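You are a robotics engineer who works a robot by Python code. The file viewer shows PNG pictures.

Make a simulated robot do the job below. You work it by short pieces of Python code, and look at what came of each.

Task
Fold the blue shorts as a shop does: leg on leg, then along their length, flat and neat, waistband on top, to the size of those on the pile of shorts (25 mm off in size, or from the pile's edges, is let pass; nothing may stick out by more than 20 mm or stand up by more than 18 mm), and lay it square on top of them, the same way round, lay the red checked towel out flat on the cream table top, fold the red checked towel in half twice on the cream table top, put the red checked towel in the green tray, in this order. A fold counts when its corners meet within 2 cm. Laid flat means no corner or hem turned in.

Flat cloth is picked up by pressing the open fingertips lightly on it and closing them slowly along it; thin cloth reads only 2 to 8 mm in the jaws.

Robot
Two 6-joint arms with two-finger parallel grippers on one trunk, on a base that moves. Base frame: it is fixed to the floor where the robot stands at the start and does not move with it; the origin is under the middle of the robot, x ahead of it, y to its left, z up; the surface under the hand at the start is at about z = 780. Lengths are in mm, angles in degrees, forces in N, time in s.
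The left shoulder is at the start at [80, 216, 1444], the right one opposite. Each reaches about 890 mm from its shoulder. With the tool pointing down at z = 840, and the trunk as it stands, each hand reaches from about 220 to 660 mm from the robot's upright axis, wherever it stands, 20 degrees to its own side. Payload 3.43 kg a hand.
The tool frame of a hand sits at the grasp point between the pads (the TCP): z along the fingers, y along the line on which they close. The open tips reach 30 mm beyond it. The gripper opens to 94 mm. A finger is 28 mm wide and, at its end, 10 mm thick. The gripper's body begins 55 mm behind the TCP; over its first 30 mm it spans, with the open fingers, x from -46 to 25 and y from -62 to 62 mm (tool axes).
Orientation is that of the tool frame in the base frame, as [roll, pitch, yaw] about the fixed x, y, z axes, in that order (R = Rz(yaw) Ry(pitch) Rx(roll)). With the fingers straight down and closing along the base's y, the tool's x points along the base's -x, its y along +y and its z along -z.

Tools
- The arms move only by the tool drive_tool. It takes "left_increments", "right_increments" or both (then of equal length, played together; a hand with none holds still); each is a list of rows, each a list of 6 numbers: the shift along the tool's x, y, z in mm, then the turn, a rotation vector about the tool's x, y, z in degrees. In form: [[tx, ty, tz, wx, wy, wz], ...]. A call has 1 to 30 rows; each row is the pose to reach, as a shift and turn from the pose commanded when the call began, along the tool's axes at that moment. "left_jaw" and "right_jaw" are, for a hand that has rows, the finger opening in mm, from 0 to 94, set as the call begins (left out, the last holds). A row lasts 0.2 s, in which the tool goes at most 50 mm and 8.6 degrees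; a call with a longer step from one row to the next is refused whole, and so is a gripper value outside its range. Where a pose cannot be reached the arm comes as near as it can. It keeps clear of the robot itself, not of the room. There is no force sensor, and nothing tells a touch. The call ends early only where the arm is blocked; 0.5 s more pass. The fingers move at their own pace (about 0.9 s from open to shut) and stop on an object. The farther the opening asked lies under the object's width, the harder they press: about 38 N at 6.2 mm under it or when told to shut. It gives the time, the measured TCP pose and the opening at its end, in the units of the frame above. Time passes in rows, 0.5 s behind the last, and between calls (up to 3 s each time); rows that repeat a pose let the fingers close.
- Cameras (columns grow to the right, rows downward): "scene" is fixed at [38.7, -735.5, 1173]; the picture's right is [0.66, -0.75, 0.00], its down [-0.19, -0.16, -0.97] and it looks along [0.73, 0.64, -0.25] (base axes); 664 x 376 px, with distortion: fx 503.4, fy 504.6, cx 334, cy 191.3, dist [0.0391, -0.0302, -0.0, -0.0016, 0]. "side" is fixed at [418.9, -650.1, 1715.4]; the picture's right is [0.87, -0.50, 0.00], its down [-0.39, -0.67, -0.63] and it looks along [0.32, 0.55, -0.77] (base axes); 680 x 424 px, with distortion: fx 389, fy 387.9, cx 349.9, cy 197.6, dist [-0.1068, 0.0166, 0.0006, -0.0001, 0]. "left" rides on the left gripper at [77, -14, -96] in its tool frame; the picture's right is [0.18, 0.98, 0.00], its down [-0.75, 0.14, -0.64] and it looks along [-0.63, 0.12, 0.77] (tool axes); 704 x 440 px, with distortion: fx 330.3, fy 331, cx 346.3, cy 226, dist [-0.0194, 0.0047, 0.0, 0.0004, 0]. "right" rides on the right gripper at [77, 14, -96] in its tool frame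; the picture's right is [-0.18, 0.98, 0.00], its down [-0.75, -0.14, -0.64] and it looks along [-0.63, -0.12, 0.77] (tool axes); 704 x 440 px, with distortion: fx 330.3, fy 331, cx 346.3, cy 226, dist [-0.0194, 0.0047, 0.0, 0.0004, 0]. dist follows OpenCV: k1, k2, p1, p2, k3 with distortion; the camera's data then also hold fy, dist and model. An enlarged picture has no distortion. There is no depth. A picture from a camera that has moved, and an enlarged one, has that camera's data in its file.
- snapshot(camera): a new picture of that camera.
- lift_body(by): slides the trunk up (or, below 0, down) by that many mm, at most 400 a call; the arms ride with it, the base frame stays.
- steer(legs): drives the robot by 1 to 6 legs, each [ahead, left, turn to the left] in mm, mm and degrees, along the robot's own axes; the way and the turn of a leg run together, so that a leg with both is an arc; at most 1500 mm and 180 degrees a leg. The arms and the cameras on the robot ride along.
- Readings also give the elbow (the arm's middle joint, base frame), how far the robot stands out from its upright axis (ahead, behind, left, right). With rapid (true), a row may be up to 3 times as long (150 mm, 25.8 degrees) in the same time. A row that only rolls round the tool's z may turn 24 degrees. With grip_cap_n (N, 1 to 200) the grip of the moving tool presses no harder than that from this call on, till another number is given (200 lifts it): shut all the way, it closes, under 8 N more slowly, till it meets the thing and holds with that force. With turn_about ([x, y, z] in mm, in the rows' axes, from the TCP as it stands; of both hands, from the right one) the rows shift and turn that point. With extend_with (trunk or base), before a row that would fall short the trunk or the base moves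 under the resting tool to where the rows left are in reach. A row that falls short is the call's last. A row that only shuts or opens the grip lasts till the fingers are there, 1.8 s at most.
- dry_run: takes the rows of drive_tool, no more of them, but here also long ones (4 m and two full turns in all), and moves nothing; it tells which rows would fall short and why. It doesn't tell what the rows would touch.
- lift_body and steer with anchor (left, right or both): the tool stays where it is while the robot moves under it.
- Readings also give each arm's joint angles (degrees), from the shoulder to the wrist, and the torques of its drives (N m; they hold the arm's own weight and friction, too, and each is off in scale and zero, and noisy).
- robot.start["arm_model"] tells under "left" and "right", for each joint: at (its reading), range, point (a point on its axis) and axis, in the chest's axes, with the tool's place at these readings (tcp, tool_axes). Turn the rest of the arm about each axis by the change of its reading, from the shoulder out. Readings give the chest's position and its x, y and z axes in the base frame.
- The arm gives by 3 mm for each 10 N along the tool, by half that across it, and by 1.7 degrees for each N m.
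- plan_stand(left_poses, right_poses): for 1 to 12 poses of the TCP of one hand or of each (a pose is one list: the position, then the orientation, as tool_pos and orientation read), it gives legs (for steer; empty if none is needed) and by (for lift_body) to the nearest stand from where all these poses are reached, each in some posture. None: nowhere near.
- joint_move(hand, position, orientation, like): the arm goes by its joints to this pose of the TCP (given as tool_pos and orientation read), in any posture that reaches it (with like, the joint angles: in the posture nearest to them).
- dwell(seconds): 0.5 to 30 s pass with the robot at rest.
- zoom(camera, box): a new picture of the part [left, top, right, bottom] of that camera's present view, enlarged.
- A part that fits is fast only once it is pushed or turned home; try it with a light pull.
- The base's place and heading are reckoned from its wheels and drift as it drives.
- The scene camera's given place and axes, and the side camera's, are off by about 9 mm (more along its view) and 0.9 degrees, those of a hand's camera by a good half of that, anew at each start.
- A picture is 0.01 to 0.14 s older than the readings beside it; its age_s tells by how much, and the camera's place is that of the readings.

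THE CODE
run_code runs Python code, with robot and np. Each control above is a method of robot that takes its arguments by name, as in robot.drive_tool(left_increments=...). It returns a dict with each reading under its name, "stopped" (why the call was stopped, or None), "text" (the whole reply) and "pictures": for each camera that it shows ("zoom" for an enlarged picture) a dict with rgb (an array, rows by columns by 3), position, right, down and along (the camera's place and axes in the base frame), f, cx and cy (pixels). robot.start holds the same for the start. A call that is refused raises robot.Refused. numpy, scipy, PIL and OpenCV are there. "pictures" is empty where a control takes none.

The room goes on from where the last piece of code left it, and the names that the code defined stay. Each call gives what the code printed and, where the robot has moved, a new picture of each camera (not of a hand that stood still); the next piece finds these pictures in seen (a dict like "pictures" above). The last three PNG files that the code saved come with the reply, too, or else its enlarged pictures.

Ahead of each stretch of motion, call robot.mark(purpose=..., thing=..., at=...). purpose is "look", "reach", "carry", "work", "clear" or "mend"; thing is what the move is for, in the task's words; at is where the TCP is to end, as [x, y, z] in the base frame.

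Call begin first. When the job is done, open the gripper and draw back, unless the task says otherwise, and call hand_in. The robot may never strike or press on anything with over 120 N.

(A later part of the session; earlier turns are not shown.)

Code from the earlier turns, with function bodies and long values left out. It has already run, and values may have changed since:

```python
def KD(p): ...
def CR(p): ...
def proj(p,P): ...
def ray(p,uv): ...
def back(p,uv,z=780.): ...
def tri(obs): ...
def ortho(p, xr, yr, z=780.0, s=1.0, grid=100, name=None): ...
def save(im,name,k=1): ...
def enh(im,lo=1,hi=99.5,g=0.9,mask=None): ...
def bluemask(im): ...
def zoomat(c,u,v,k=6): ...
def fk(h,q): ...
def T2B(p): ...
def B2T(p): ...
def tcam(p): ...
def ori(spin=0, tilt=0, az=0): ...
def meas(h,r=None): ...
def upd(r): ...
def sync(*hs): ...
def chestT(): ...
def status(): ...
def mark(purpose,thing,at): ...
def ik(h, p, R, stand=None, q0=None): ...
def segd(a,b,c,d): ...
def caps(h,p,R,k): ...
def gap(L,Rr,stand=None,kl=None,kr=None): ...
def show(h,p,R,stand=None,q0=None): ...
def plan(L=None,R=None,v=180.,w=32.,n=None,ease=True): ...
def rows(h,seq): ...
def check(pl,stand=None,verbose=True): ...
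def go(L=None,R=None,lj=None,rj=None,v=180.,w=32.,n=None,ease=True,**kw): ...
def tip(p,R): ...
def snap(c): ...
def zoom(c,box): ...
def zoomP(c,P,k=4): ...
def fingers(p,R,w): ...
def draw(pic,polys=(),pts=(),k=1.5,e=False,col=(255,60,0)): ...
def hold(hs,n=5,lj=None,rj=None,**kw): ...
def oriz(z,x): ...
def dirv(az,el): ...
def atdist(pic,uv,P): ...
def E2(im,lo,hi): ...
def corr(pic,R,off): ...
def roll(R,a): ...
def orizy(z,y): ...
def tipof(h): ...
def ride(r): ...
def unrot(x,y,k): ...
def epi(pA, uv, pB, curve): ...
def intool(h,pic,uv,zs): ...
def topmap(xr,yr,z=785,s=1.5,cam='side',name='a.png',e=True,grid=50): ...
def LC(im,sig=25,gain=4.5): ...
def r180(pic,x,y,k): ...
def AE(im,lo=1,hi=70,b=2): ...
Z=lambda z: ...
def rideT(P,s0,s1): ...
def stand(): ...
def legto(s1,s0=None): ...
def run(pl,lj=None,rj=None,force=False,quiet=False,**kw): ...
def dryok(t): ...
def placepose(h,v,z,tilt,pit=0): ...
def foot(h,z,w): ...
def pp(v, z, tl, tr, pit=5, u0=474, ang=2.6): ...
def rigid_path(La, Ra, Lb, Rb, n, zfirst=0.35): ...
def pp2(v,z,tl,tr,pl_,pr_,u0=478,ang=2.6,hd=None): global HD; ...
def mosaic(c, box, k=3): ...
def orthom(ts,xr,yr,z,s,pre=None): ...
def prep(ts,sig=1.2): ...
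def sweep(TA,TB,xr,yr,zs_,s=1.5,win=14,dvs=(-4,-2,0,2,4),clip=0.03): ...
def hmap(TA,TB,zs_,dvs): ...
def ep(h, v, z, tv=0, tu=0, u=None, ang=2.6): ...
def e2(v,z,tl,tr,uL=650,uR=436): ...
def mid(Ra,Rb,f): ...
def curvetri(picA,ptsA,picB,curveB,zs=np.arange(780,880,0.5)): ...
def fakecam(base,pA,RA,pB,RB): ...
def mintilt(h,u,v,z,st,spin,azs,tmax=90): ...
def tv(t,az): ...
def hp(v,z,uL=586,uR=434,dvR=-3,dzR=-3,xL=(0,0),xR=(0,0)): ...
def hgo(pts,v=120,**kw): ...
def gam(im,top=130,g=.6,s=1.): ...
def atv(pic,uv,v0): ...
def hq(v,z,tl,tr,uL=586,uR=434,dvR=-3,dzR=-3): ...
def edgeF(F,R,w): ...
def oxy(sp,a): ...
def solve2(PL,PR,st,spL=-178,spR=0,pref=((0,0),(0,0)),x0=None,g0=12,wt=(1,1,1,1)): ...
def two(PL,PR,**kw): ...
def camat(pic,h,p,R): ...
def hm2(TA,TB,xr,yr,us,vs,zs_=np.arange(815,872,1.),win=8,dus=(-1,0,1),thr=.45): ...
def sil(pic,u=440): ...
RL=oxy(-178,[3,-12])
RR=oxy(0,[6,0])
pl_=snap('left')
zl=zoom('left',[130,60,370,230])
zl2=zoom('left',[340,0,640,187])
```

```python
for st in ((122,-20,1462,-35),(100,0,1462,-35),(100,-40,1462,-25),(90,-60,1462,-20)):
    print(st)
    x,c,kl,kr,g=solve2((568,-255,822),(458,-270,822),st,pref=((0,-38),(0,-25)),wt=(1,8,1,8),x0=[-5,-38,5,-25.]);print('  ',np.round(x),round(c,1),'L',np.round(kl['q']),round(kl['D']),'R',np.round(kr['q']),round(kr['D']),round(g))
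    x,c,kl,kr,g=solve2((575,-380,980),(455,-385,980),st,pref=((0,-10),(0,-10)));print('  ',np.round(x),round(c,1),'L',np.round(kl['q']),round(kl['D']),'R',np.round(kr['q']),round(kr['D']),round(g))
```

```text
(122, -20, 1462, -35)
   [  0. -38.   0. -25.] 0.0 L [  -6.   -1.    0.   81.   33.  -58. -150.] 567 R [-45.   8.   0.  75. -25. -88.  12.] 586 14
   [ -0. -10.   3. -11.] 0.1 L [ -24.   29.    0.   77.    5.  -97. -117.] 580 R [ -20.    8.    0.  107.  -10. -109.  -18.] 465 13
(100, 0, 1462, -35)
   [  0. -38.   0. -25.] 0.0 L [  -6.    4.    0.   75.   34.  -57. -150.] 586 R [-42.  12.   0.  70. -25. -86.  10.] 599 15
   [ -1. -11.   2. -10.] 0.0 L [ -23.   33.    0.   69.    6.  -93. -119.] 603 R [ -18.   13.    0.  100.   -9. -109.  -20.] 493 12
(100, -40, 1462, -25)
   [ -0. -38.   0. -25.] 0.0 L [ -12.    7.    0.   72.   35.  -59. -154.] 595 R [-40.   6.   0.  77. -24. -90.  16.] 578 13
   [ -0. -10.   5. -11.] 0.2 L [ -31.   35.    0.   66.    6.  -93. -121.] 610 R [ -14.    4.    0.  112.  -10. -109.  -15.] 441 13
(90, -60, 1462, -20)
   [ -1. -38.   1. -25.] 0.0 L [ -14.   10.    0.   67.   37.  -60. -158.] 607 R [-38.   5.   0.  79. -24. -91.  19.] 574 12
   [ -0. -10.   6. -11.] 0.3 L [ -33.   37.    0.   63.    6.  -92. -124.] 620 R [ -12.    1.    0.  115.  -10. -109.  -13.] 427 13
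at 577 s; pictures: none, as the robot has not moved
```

```python
def edgeO(F,R,w):
    y=R[:,1]*np.sign(R[1,1]);return tip(np.array(F,float)-y*w/2,R)
RL=oxy(-178,[-1,-38]);RR=oxy(0,[1,-25])
mark('mend','blue shorts',edgeO([568,-222,815],RL,62)[0])
ride(robot.steer(legs=[legto((120,-22,1462,-35))]));sync()
go(L=[tip([590,-215,880],oxy(-178,[0,-22])),edgeO([570,-200,838],RL,62)],R=[tip([440,-280,892],oxy(0,[2,-12])),edgeO([456,-214,842],RR,78)],lj=62,rj=78,v=140,w=32)
zl=zoom('left',[220,40,620,290]);save(gam(zl['rgb']),'l.png',1.8)
zr=zoom('right',[130,20,530,270]);save(gam(zr['rgb']),'r.png',1.8)
topmap((380,760),(-380,-180),820,3,name='t.png',grid=25)
```

```text
left rows 7 margin 20 (j7 row 6) Dmax 539 elbow zmin 1099 dq 6 q end [   1.   -4.    0.   91.   34.  -67. -152.]
right rows 7 margin 16 (j6 row 3) Dmax 562 elbow zmin 1099 dq 7 q end [-49.   8.   0.  82. -25. -95.  13.]
arm gap 25 row 6
left [ 571.2 -206.3  883. ] err [-0.6 -0.3  2.3] ang 0.4 w 61.9 q [0.2, -4.6, 0.0, 91.4, 33.9, -67.1, -151.0]
right [ 454.8 -234.   886.8] err [-0.6  2.7  1.1] ang 0.2 w 78.0 q [-49.2, 7.7, 0.0, 82.4, -24.7, -95.0, 13.0]
chest [ 119.2  -24.5 1462.5] hdg -35.0 t 581.6 stopped None
at 582 s; pictures: scene, right, left, side, l.png, r.png, t.png
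```

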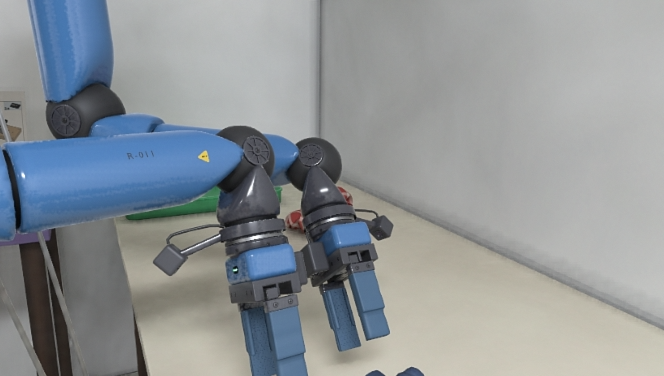

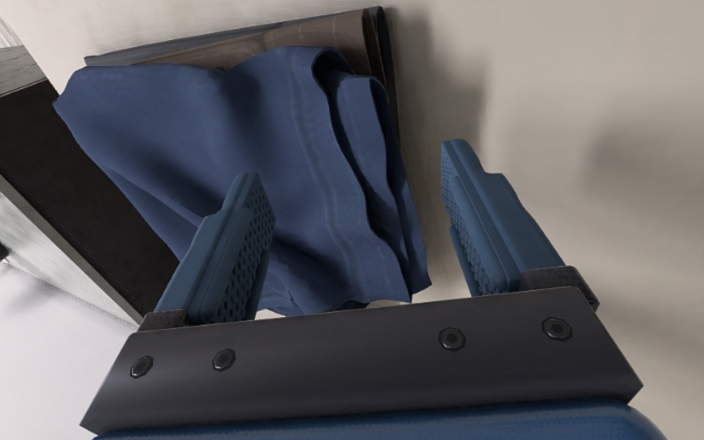

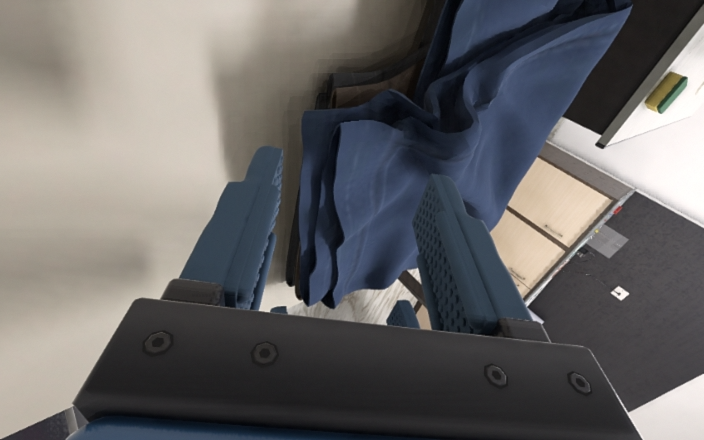

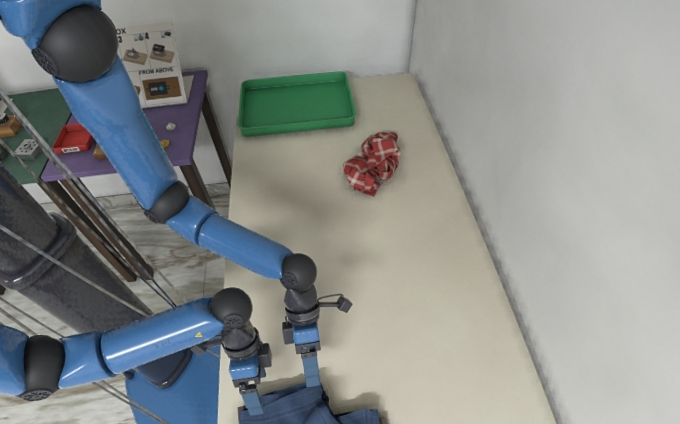

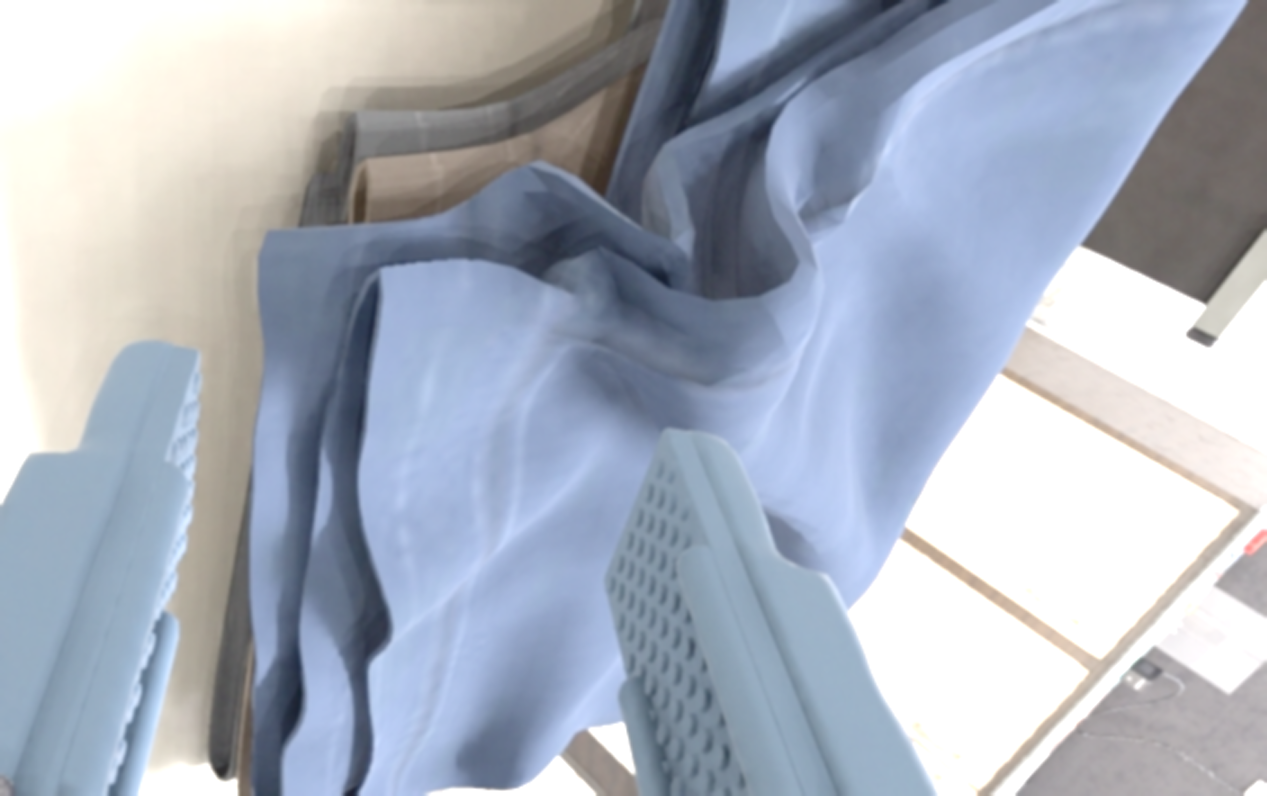

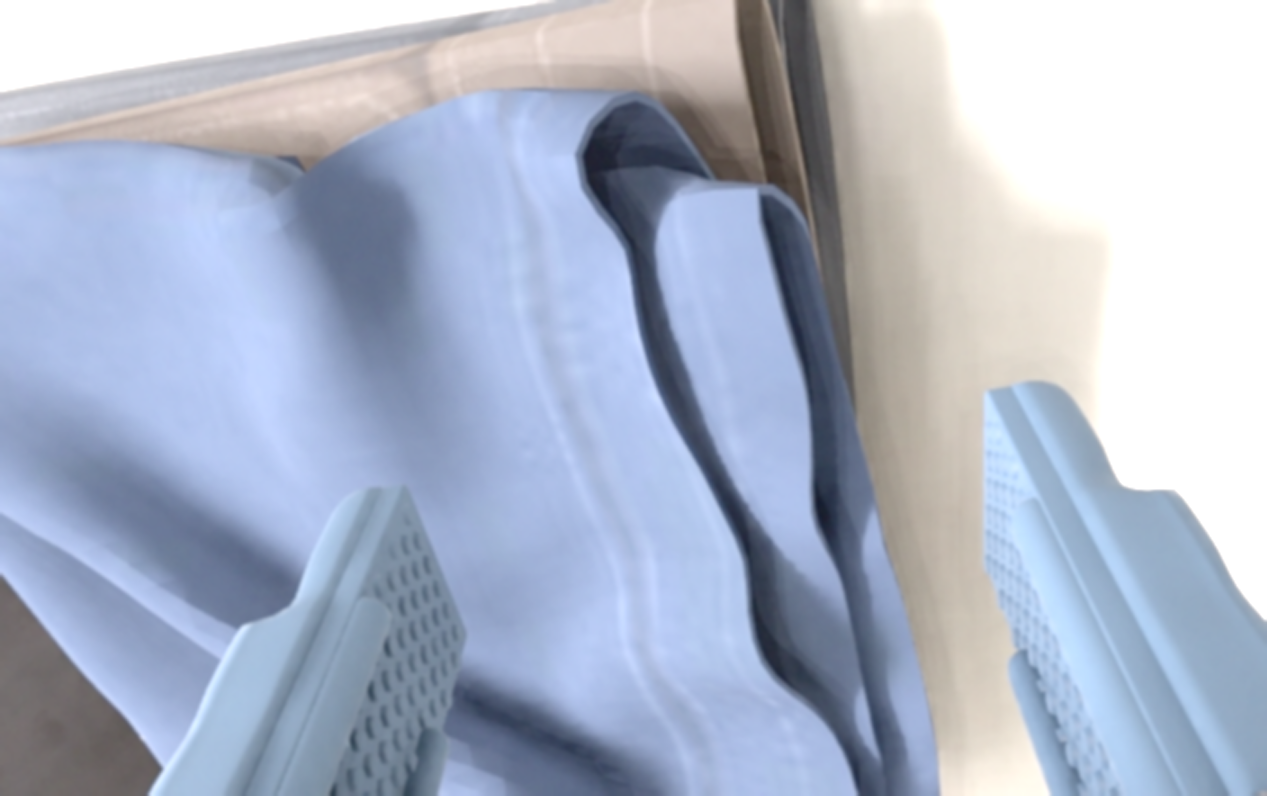

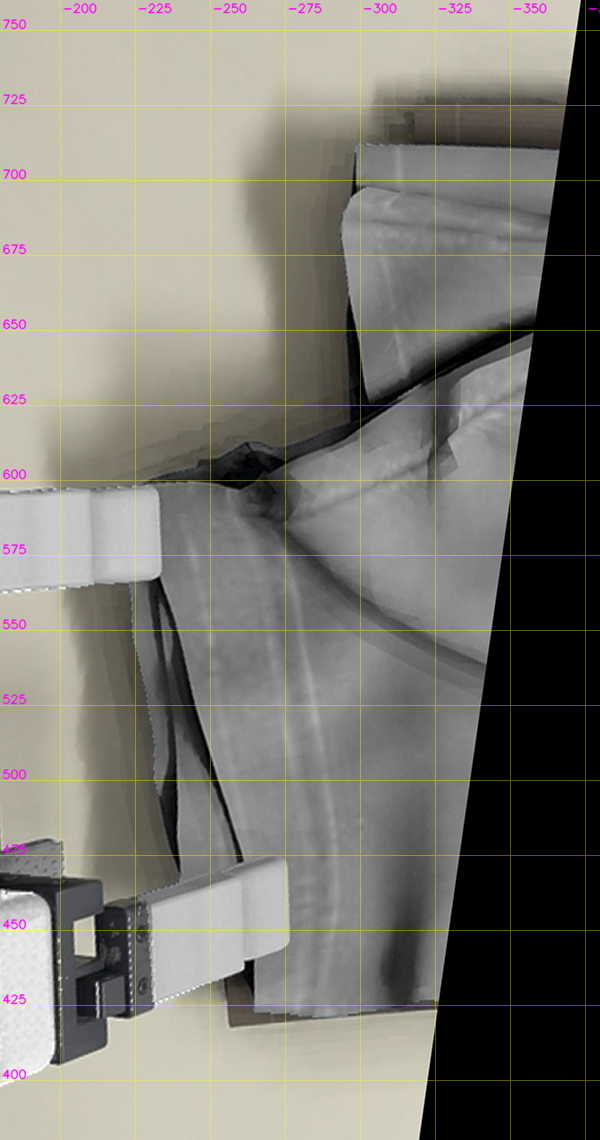

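```python
for nm,p,pts in(('R',zr,[(762,180,810),(800,200,800),(850,370,792),(765,190,828),(830,290,818),(875,500,817),(935,720,817),(715,178,814),(640,330,832),(745,560,830),(810,420,826),(630,95,828)]),('L',zl,[(265,232,816),(257,420,816),(252,600,816),(357,160,810),(350,112,800),(215,760,795),(380,270,832),(360,460,832),(320,450,824)])):
    for x in pts: print(nm,x,np.round(back(p,np.array(x[:2])/1.8,x[2])[:2]))
```

```text
R (762, 180, 810) [ 429. -253.]
R (800, 200, 800) [ 436. -251.]
R (850, 370, 792) [ 471. -248.]
R (765, 190, 828) [ 425. -244.]
R (830, 290, 818) [ 444. -240.]
R (875, 500, 817) [ 483. -236.]
R (935, 720, 817) [ 538. -227.]
R (715, 178, 814) [ 427. -259.]
R (640, 330, 832) [ 444. -267.]
R (745, 560, 830) [ 490. -257.]
R (810, 420, 826) [ 462. -243.]
R (630, 95, 828) [ 411. -263.]
L (265, 232, 816) [ 582. -227.]
L (257, 420, 816) [ 546. -231.]
L (252, 600, 816) [ 498. -238.]
L (357, 160, 810) [ 590. -248.]
L (350, 112, 800) [ 594. -253.]
L (215, 760, 795) [ 413. -252.]
L (380, 270, 832) [ 582. -238.]
L (360, 460, 832) [ 544. -244.]
L (320, 450, 824) [ 542. -241.]
at 582 s; pictures: none, as the robot has not moved
```

```python
RL=oxy(-178,[-5,-38]);RR=oxy(0,[6,-25])
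go(L=[tip([567,-236,843],RL),tip([566,-250,825],RL)],R=[tip([462,-259,843],RR),tip([462,-269,822],RR)],lj=60,v=70)
zl=zoom('left',[220,60,560,272]);save(gam(zl['rgb']),'l0.png',1.3)
hold(['left','right'],4,lj=0,rj=0);status()
zl=zoom('left',[240,90,480,240]);zr=zoom('right',[240,70,480,220])
save(gam(zl['rgb']),'l.png',1.5);save(gam(zr['rgb']),'r.png',1.5)
```

```text
left rows 4 margin 20 (j7 row 3) Dmax 572 elbow zmin 1099 dq 4 q end [  -2.    1.    0.   79.   37.  -64. -152.]
right rows 4 margin 23 (j6 row 0) Dmax 577 elbow zmin 1106 dq 5 q end [-47.   6.   0.  78. -26. -83.  15.]
arm gap 30 row 0
left [ 566.2 -230.   850.1] err [-2.2  1.5  1.6] ang 0.1 w 60.1 q [-2.5, 0.4, 0.0, 80.0, 36.7, -63.9, -152.1]
right [ 458.6 -254.3  849.3] err [-0.4  2.   0.3] ang 0.2 w 78.0 q [-46.8, 5.8, 0.0, 78.2, -25.8, -84.0, 14.4]
chest [ 119.   -24.3 1462.5] hdg -35.0 t 583.0 stopped None
left [ 566.3 -230.1  850.5] err [-2.1  1.5  2. ] ang 0.1 w 5.2 q [-2.4, 0.4, 0.0, 80.1, 36.7, -64.1, -152.1]
right [ 458.5 -253.5  851.2] err [-0.4  2.9  2.2] ang 0.4 w 4.7 q [-47.0, 5.6, 0.0, 78.5, -26.2, -83.8, 14.8]
chest [ 118.8  -24.5 1462.6] hdg -35.0 t 584.8 stopped None
at 585 s; pictures: scene, right, left, side, l0.png, l.png, r.png
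```

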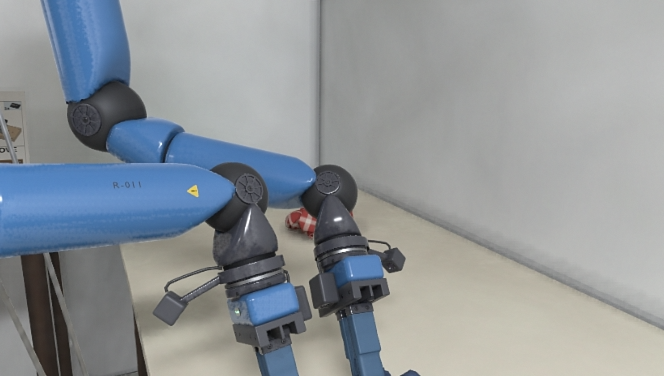

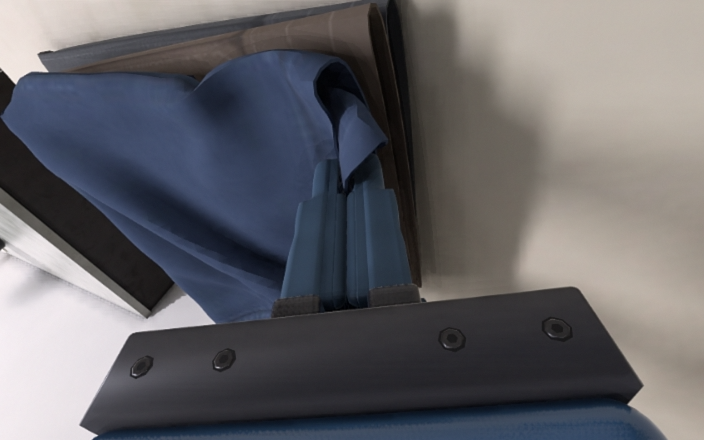

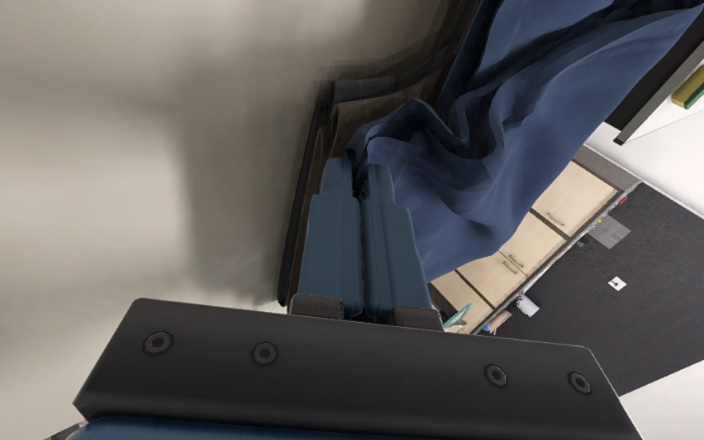

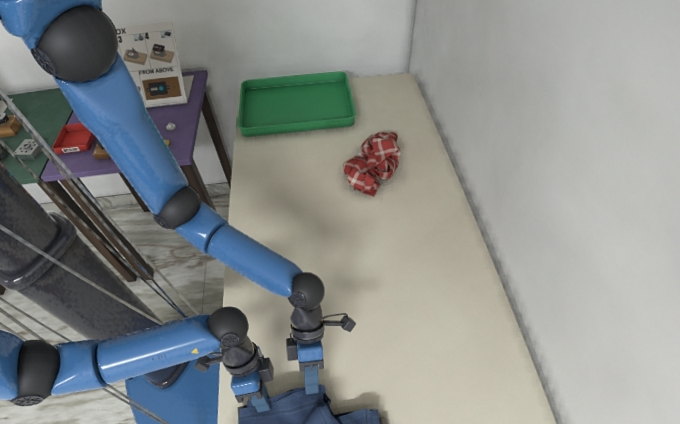

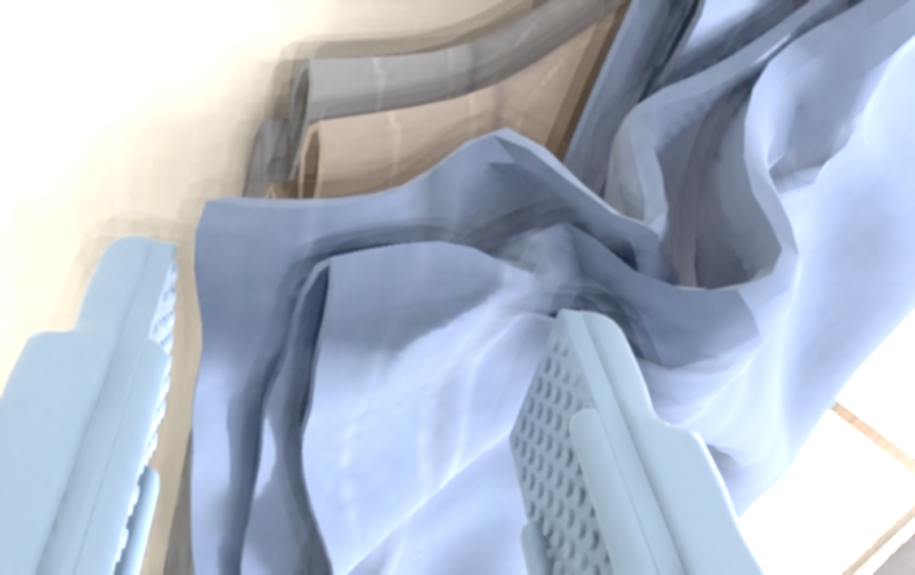

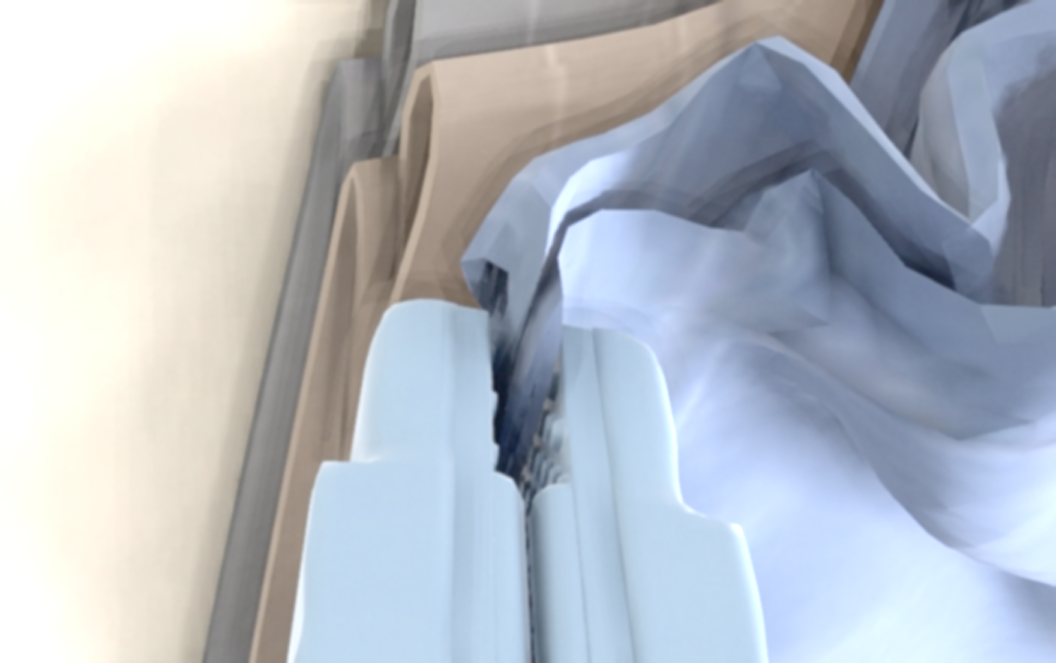

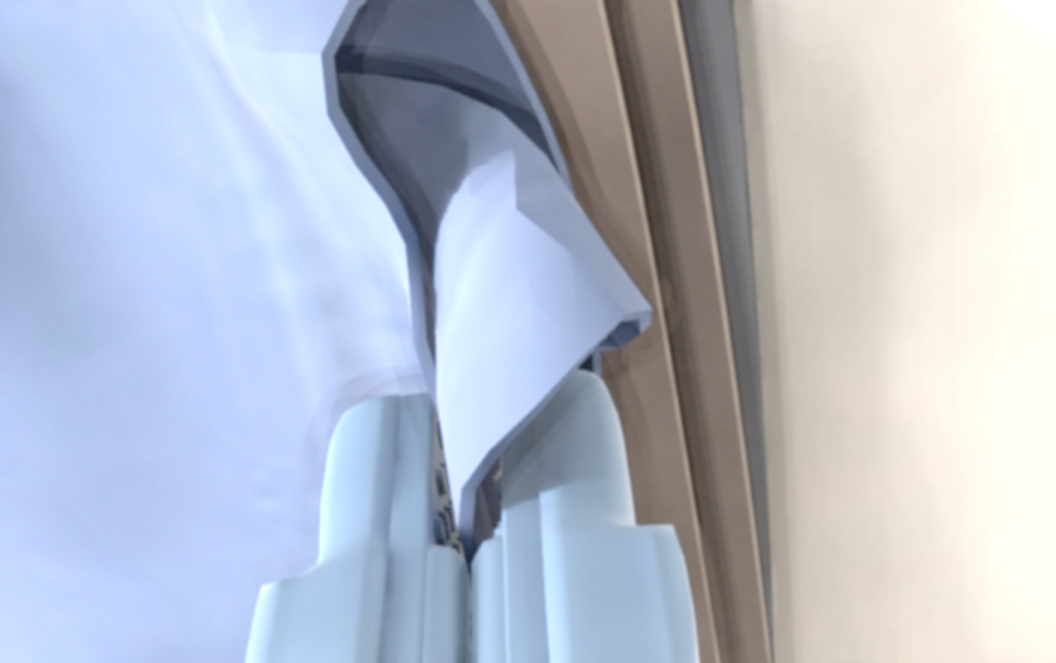

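```python
go(L=[tip([567,-254,852],oxy(-178,[-4,-26]))],R=[tip([461,-268,850],oxy(0,[5,-20]))],v=60,w=25)
zl=zoom('left',[240,60,520,235]);zr=zoom('right',[220,30,500,205])
save(gam(zl['rgb']),'l.png',1.6);save(gam(zr['rgb']),'r.png',1.6)
zs=zoom('scene',[220,290,440,376]);save(gam(zs['rgb'],top=170),'s.png',1.6)
```

```text
left rows 4 margin 23 (j7 row 0) Dmax 567 elbow zmin 1101 dq 5 q end [  -8.    4.    0.   86.   22.  -75. -138.]
right rows 4 margin 26 (j6 row 3) Dmax 571 elbow zmin 1105 dq 3 q end [-44.   5.   0.  86. -21. -89.   9.]
arm gap 20 row 3
left [ 567.1 -239.6  880.3] err [-1.9  1.3  1.4] ang 0.2 w 5.1 q [-8.1, 3.2, 0.0, 86.5, 22.5, -75.2, -137.9]
right [ 458.8 -255.7  876.9] err [ 0.3  2.1 -1.2] ang 0.3 w 4.6 q [-44.3, 4.8, 0.0, 85.8, -20.7, -88.8, 9.5]
chest [ 119.   -24.7 1462.5] hdg -35.0 t 586.0 stopped None
at 586 s; pictures: scene, right, left, side, l.png, r.png, s.png
```

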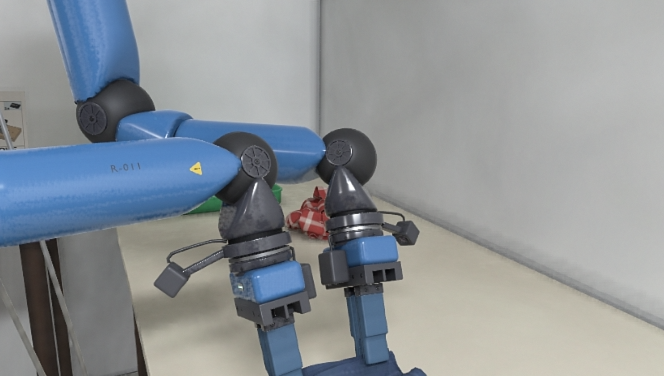

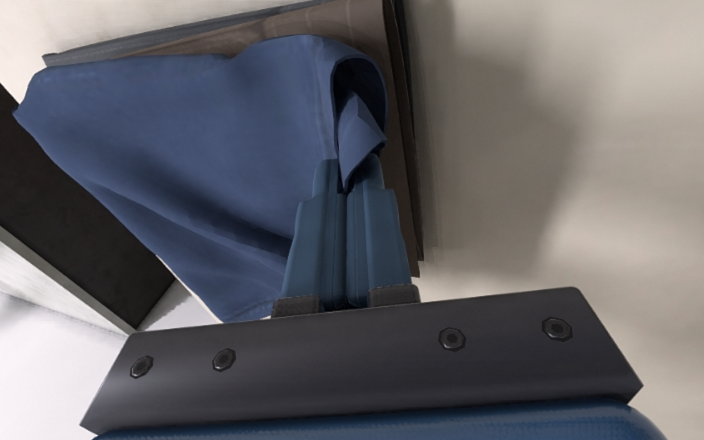

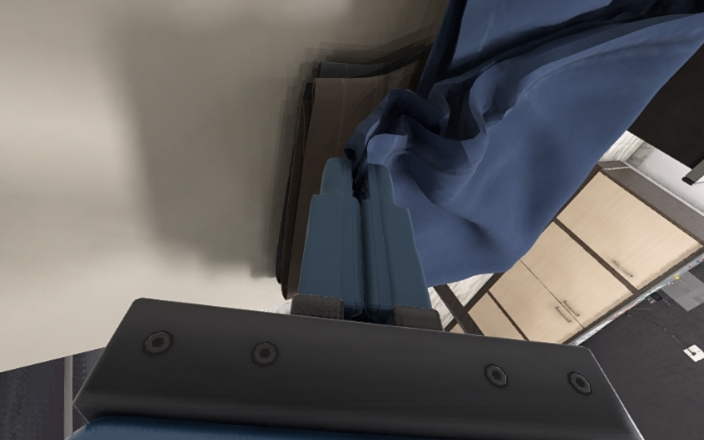

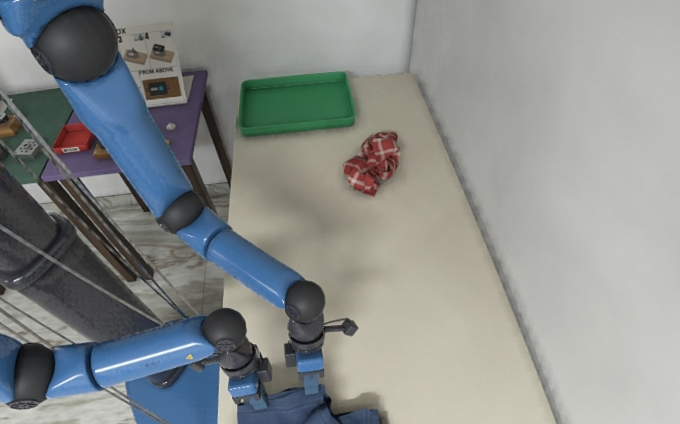

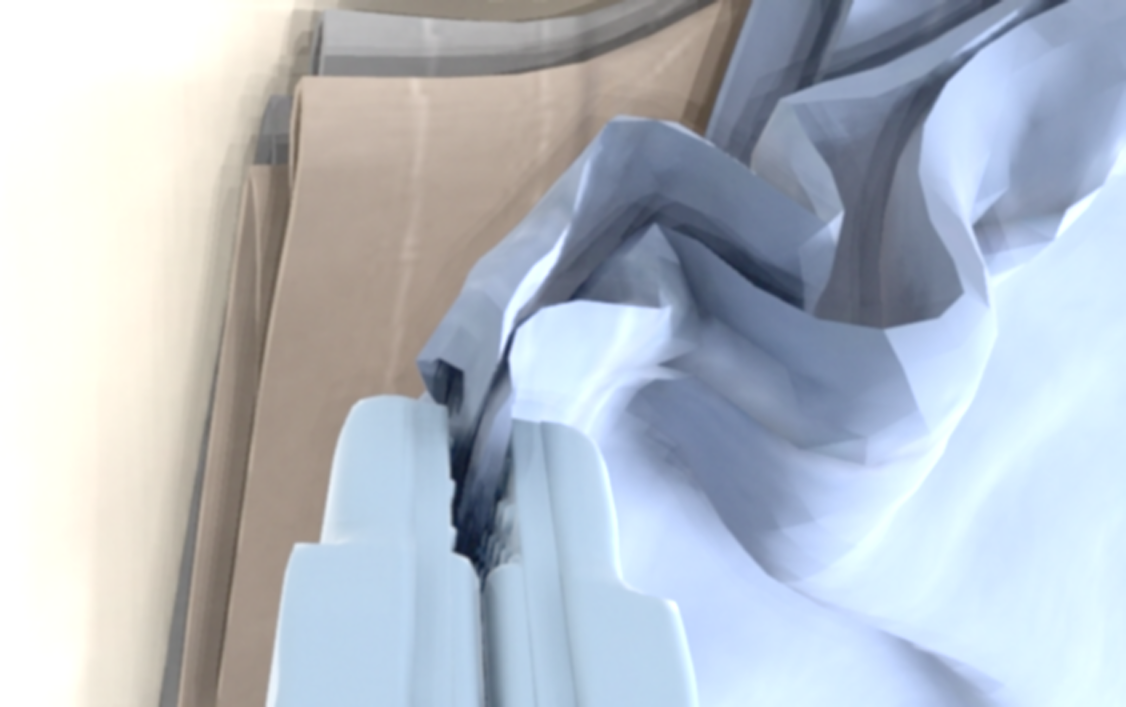

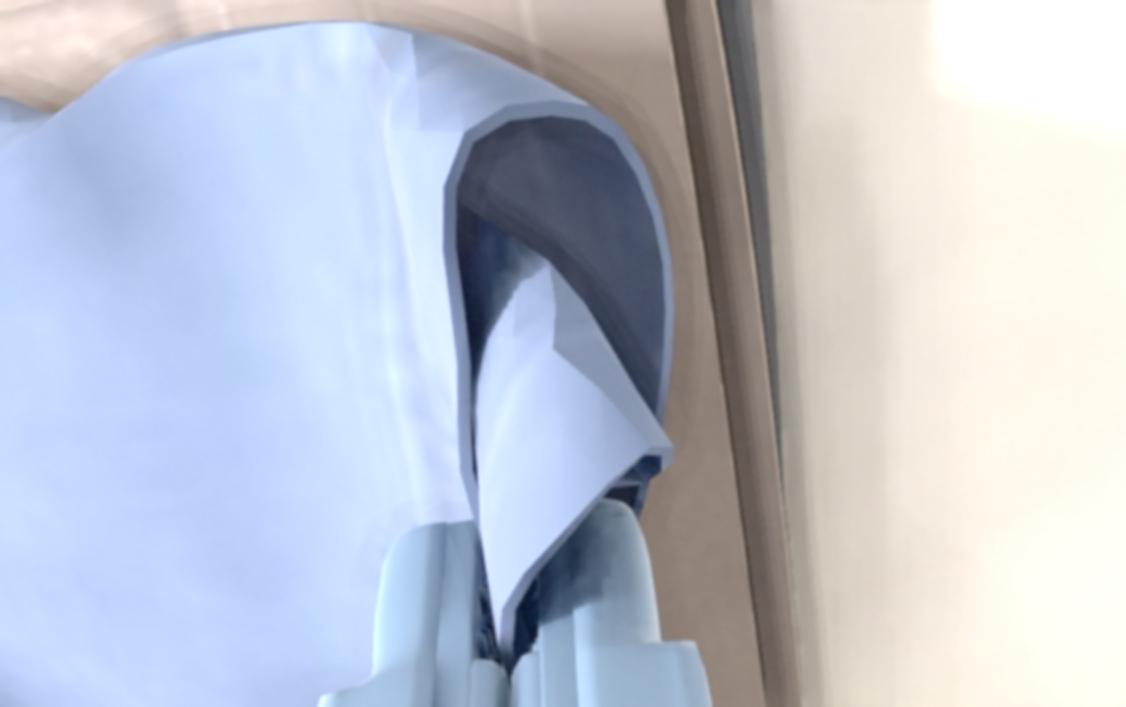

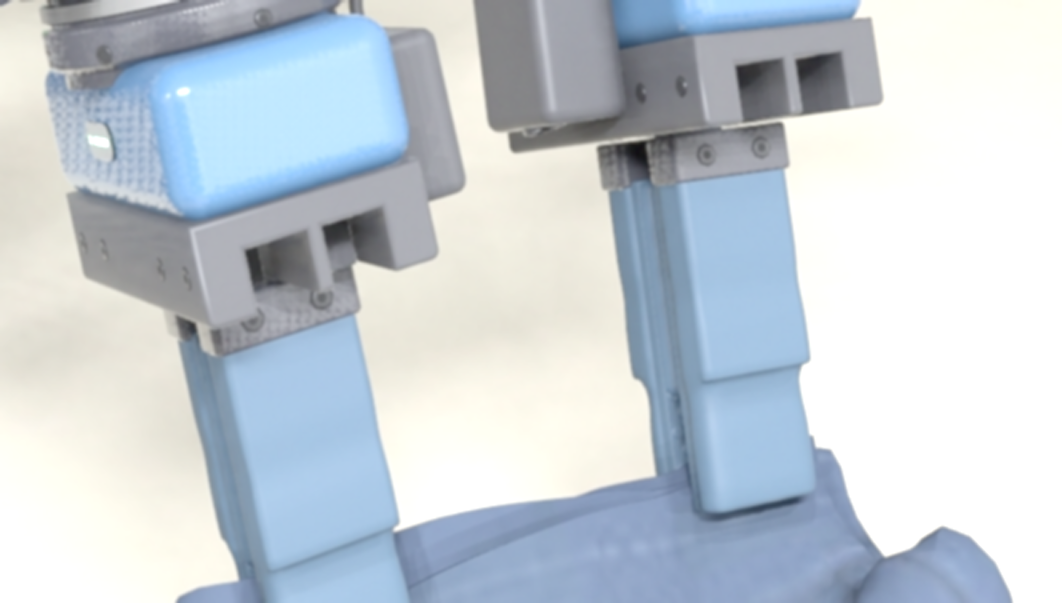

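```python
RR=oxy(0,[6,-23])
go(L=[tip([568,-238,838],oxy(-178,[-4,-26]))],R=[tip([461,-246,828],RR)],v=60,quiet=True)
go(R=[tip([459,-248,830],RR),tip([456,-256,826],RR),tip([455,-262,821],RR)],rj=76,v=30)
zr=zoom('right',[220,30,560,242]);save(gam(zr['rgb']),'r.png',1.8)
```

```text
right rows 5 margin 29 (j6 row 0) Dmax 570 elbow zmin 1104 dq 1 q end [-47.   5.   0.  80. -24. -84.  14.]
arm gap 11 row 0
left [ 571.  -223.3  864.7] err [ 1.   1.5 -0.2] ang 0.3 w 5.1 q [-6.0, 2.0, 0.0, 85.2, 23.2, -73.6, -140.8]
right [ 451.7 -248.   849.5] err [-0.3  2.3  1. ] ang 0.2 w 75.7 q [-47.0, 4.6, 0.0, 80.0, -23.9, -84.1, 14.3]
chest [ 119.   -24.5 1462.5] hdg -35.0 t 588.3 stopped None
at 588 s; pictures: scene, right, left, side, r.png
```

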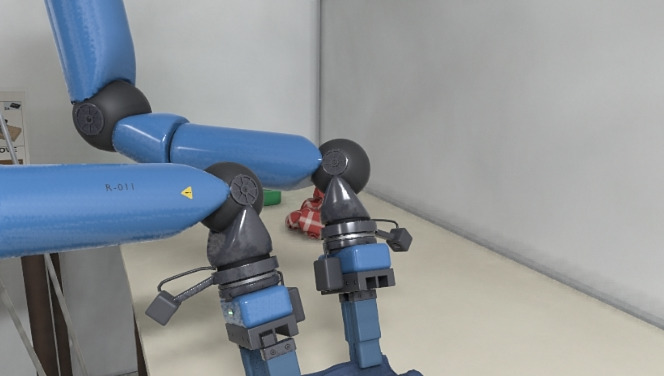

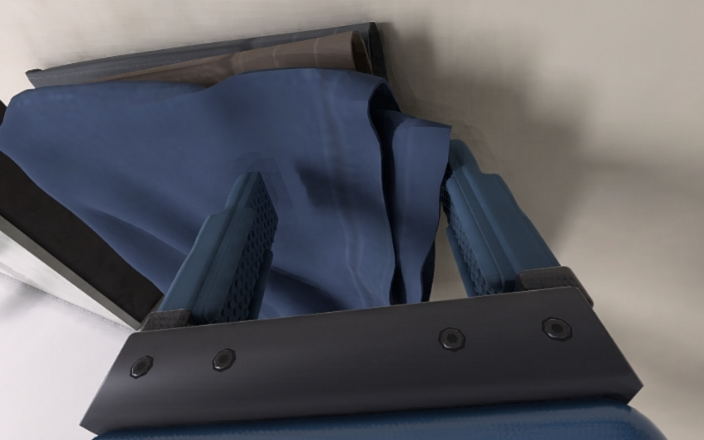

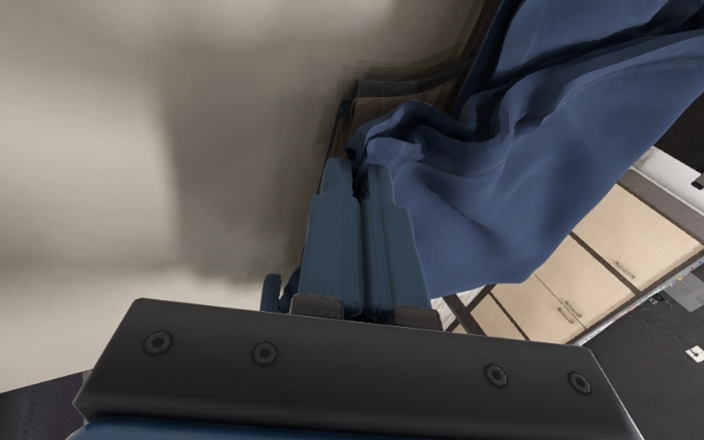

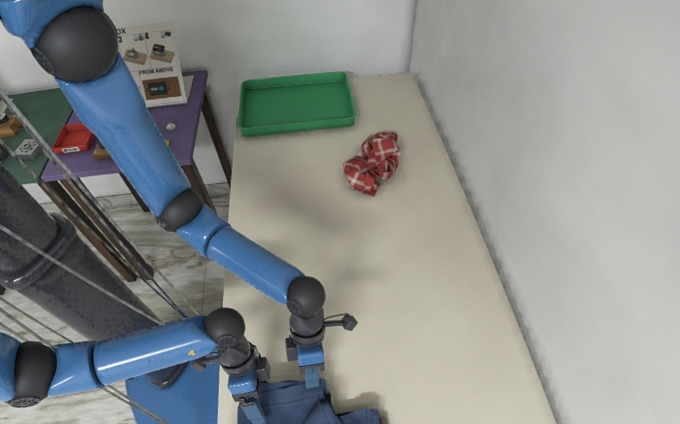

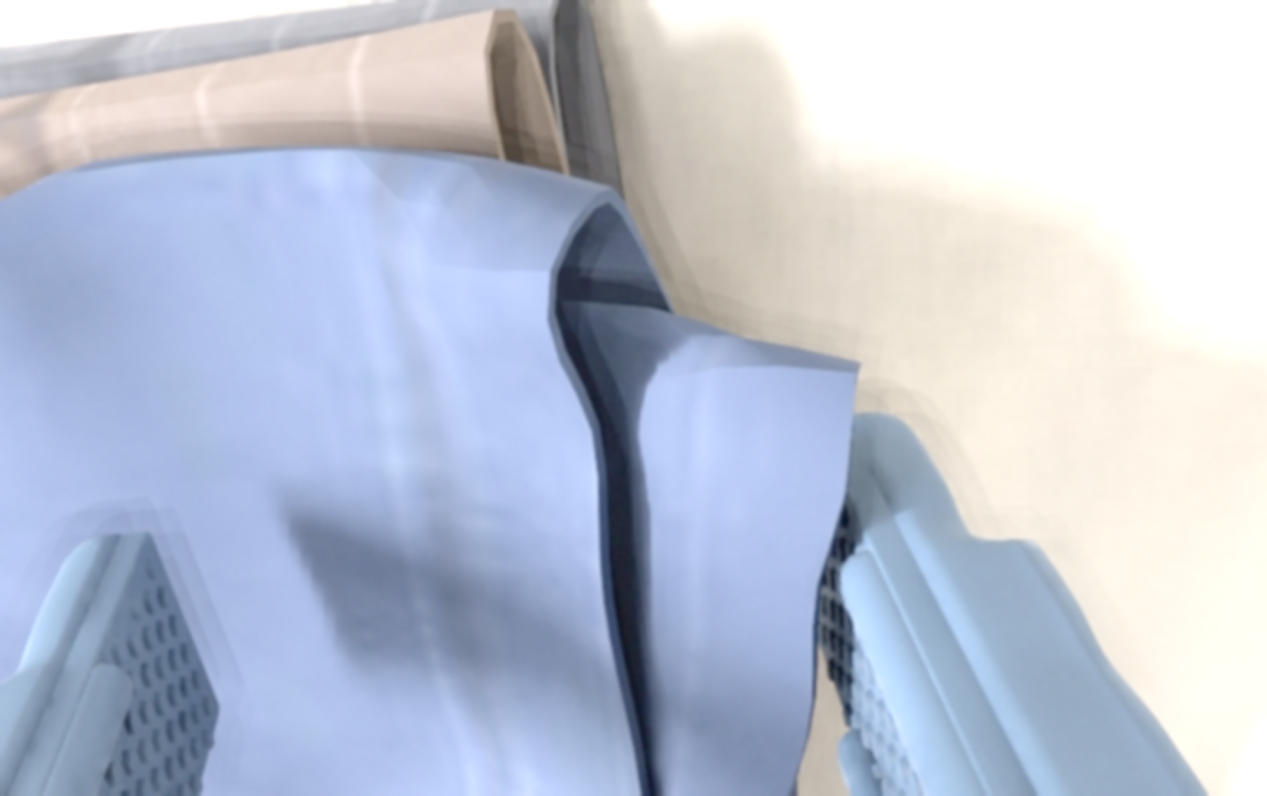

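```python
go(R=[tip([455,-264,818],RR)],rj=42,n=3,quiet=True)
zr=zoom('right',[220,30,560,242]);save(gam(zr['rgb']),'r0.png',1.3)
go(R=[tip([455,-268,820],oxy(0,[7,-12])),tip([455,-269,818.5],oxy(0,[7,-4]))],v=40,w=25,quiet=True)
go(R=[tip([455,-265,818.5],oxy(0,[7,-4]))],rj=0,n=3,quiet=True);hold(['right'],1);status()
zr=zoom('right',[220,30,500,205]);save(gam(zr['rgb']),'r1.png',1.4)
go(L=[tip([568,-250,875],oxy(-178,[-3,-15]))],R=[tip([455,-268,875],oxy(0,[5,-10]))],v=70,w=25)
zs=zoom('scene',[220,290,440,376]);save(gam(zs['rgb'],top=170),'s.png',1.6)
```

```text
left [ 570.7 -223.4  864.6] err [ 0.7  1.5 -0.3] ang 0.3 w 5.1 q [-6.0, 2.0, 0.0, 85.2, 23.3, -73.6, -140.8]
right [ 451.4 -259.7  849.7] err [0.  3.2 1.5] ang 0.3 w 12.9 q [-35.1, 1.9, 0.0, 86.0, -4.1, -80.9, 0.6]
chest [ 118.9  -24.3 1462.5] hdg -35.0 t 592.3 stopped None
left rows 6 margin 29 (j6 row 5) Dmax 551 elbow zmin 1102 dq 3 q end [ -12.    7.    0.   88.   12.  -86. -130.]
right rows 6 margin 22 (j6 row 5) Dmax 547 elbow zmin 1102 dq 3 q end [-38.   3.   0.  94. -10. -93.   2.]
arm gap 29 row 5
left [ 568.1 -241.1  904.9] err [-1.5  1.2  1. ] ang 0.4 w 5.0 q [-12.3, 6.8, 0.0, 89.1, 12.5, -86.7, -130.2]
right [ 453.2 -260.4  904.4] err [ 0.8  2.4 -0. ] ang 0.3 w 7.6 q [-38.3, 2.7, 0.0, 94.7, -10.3, -92.6, 2.2]
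chest [ 119.2  -24.5 1462.5] hdg -35.0 t 593.8 stopped None
at 594 s; pictures: scene, right, left, side, r0.png, r1.png, s.png
```

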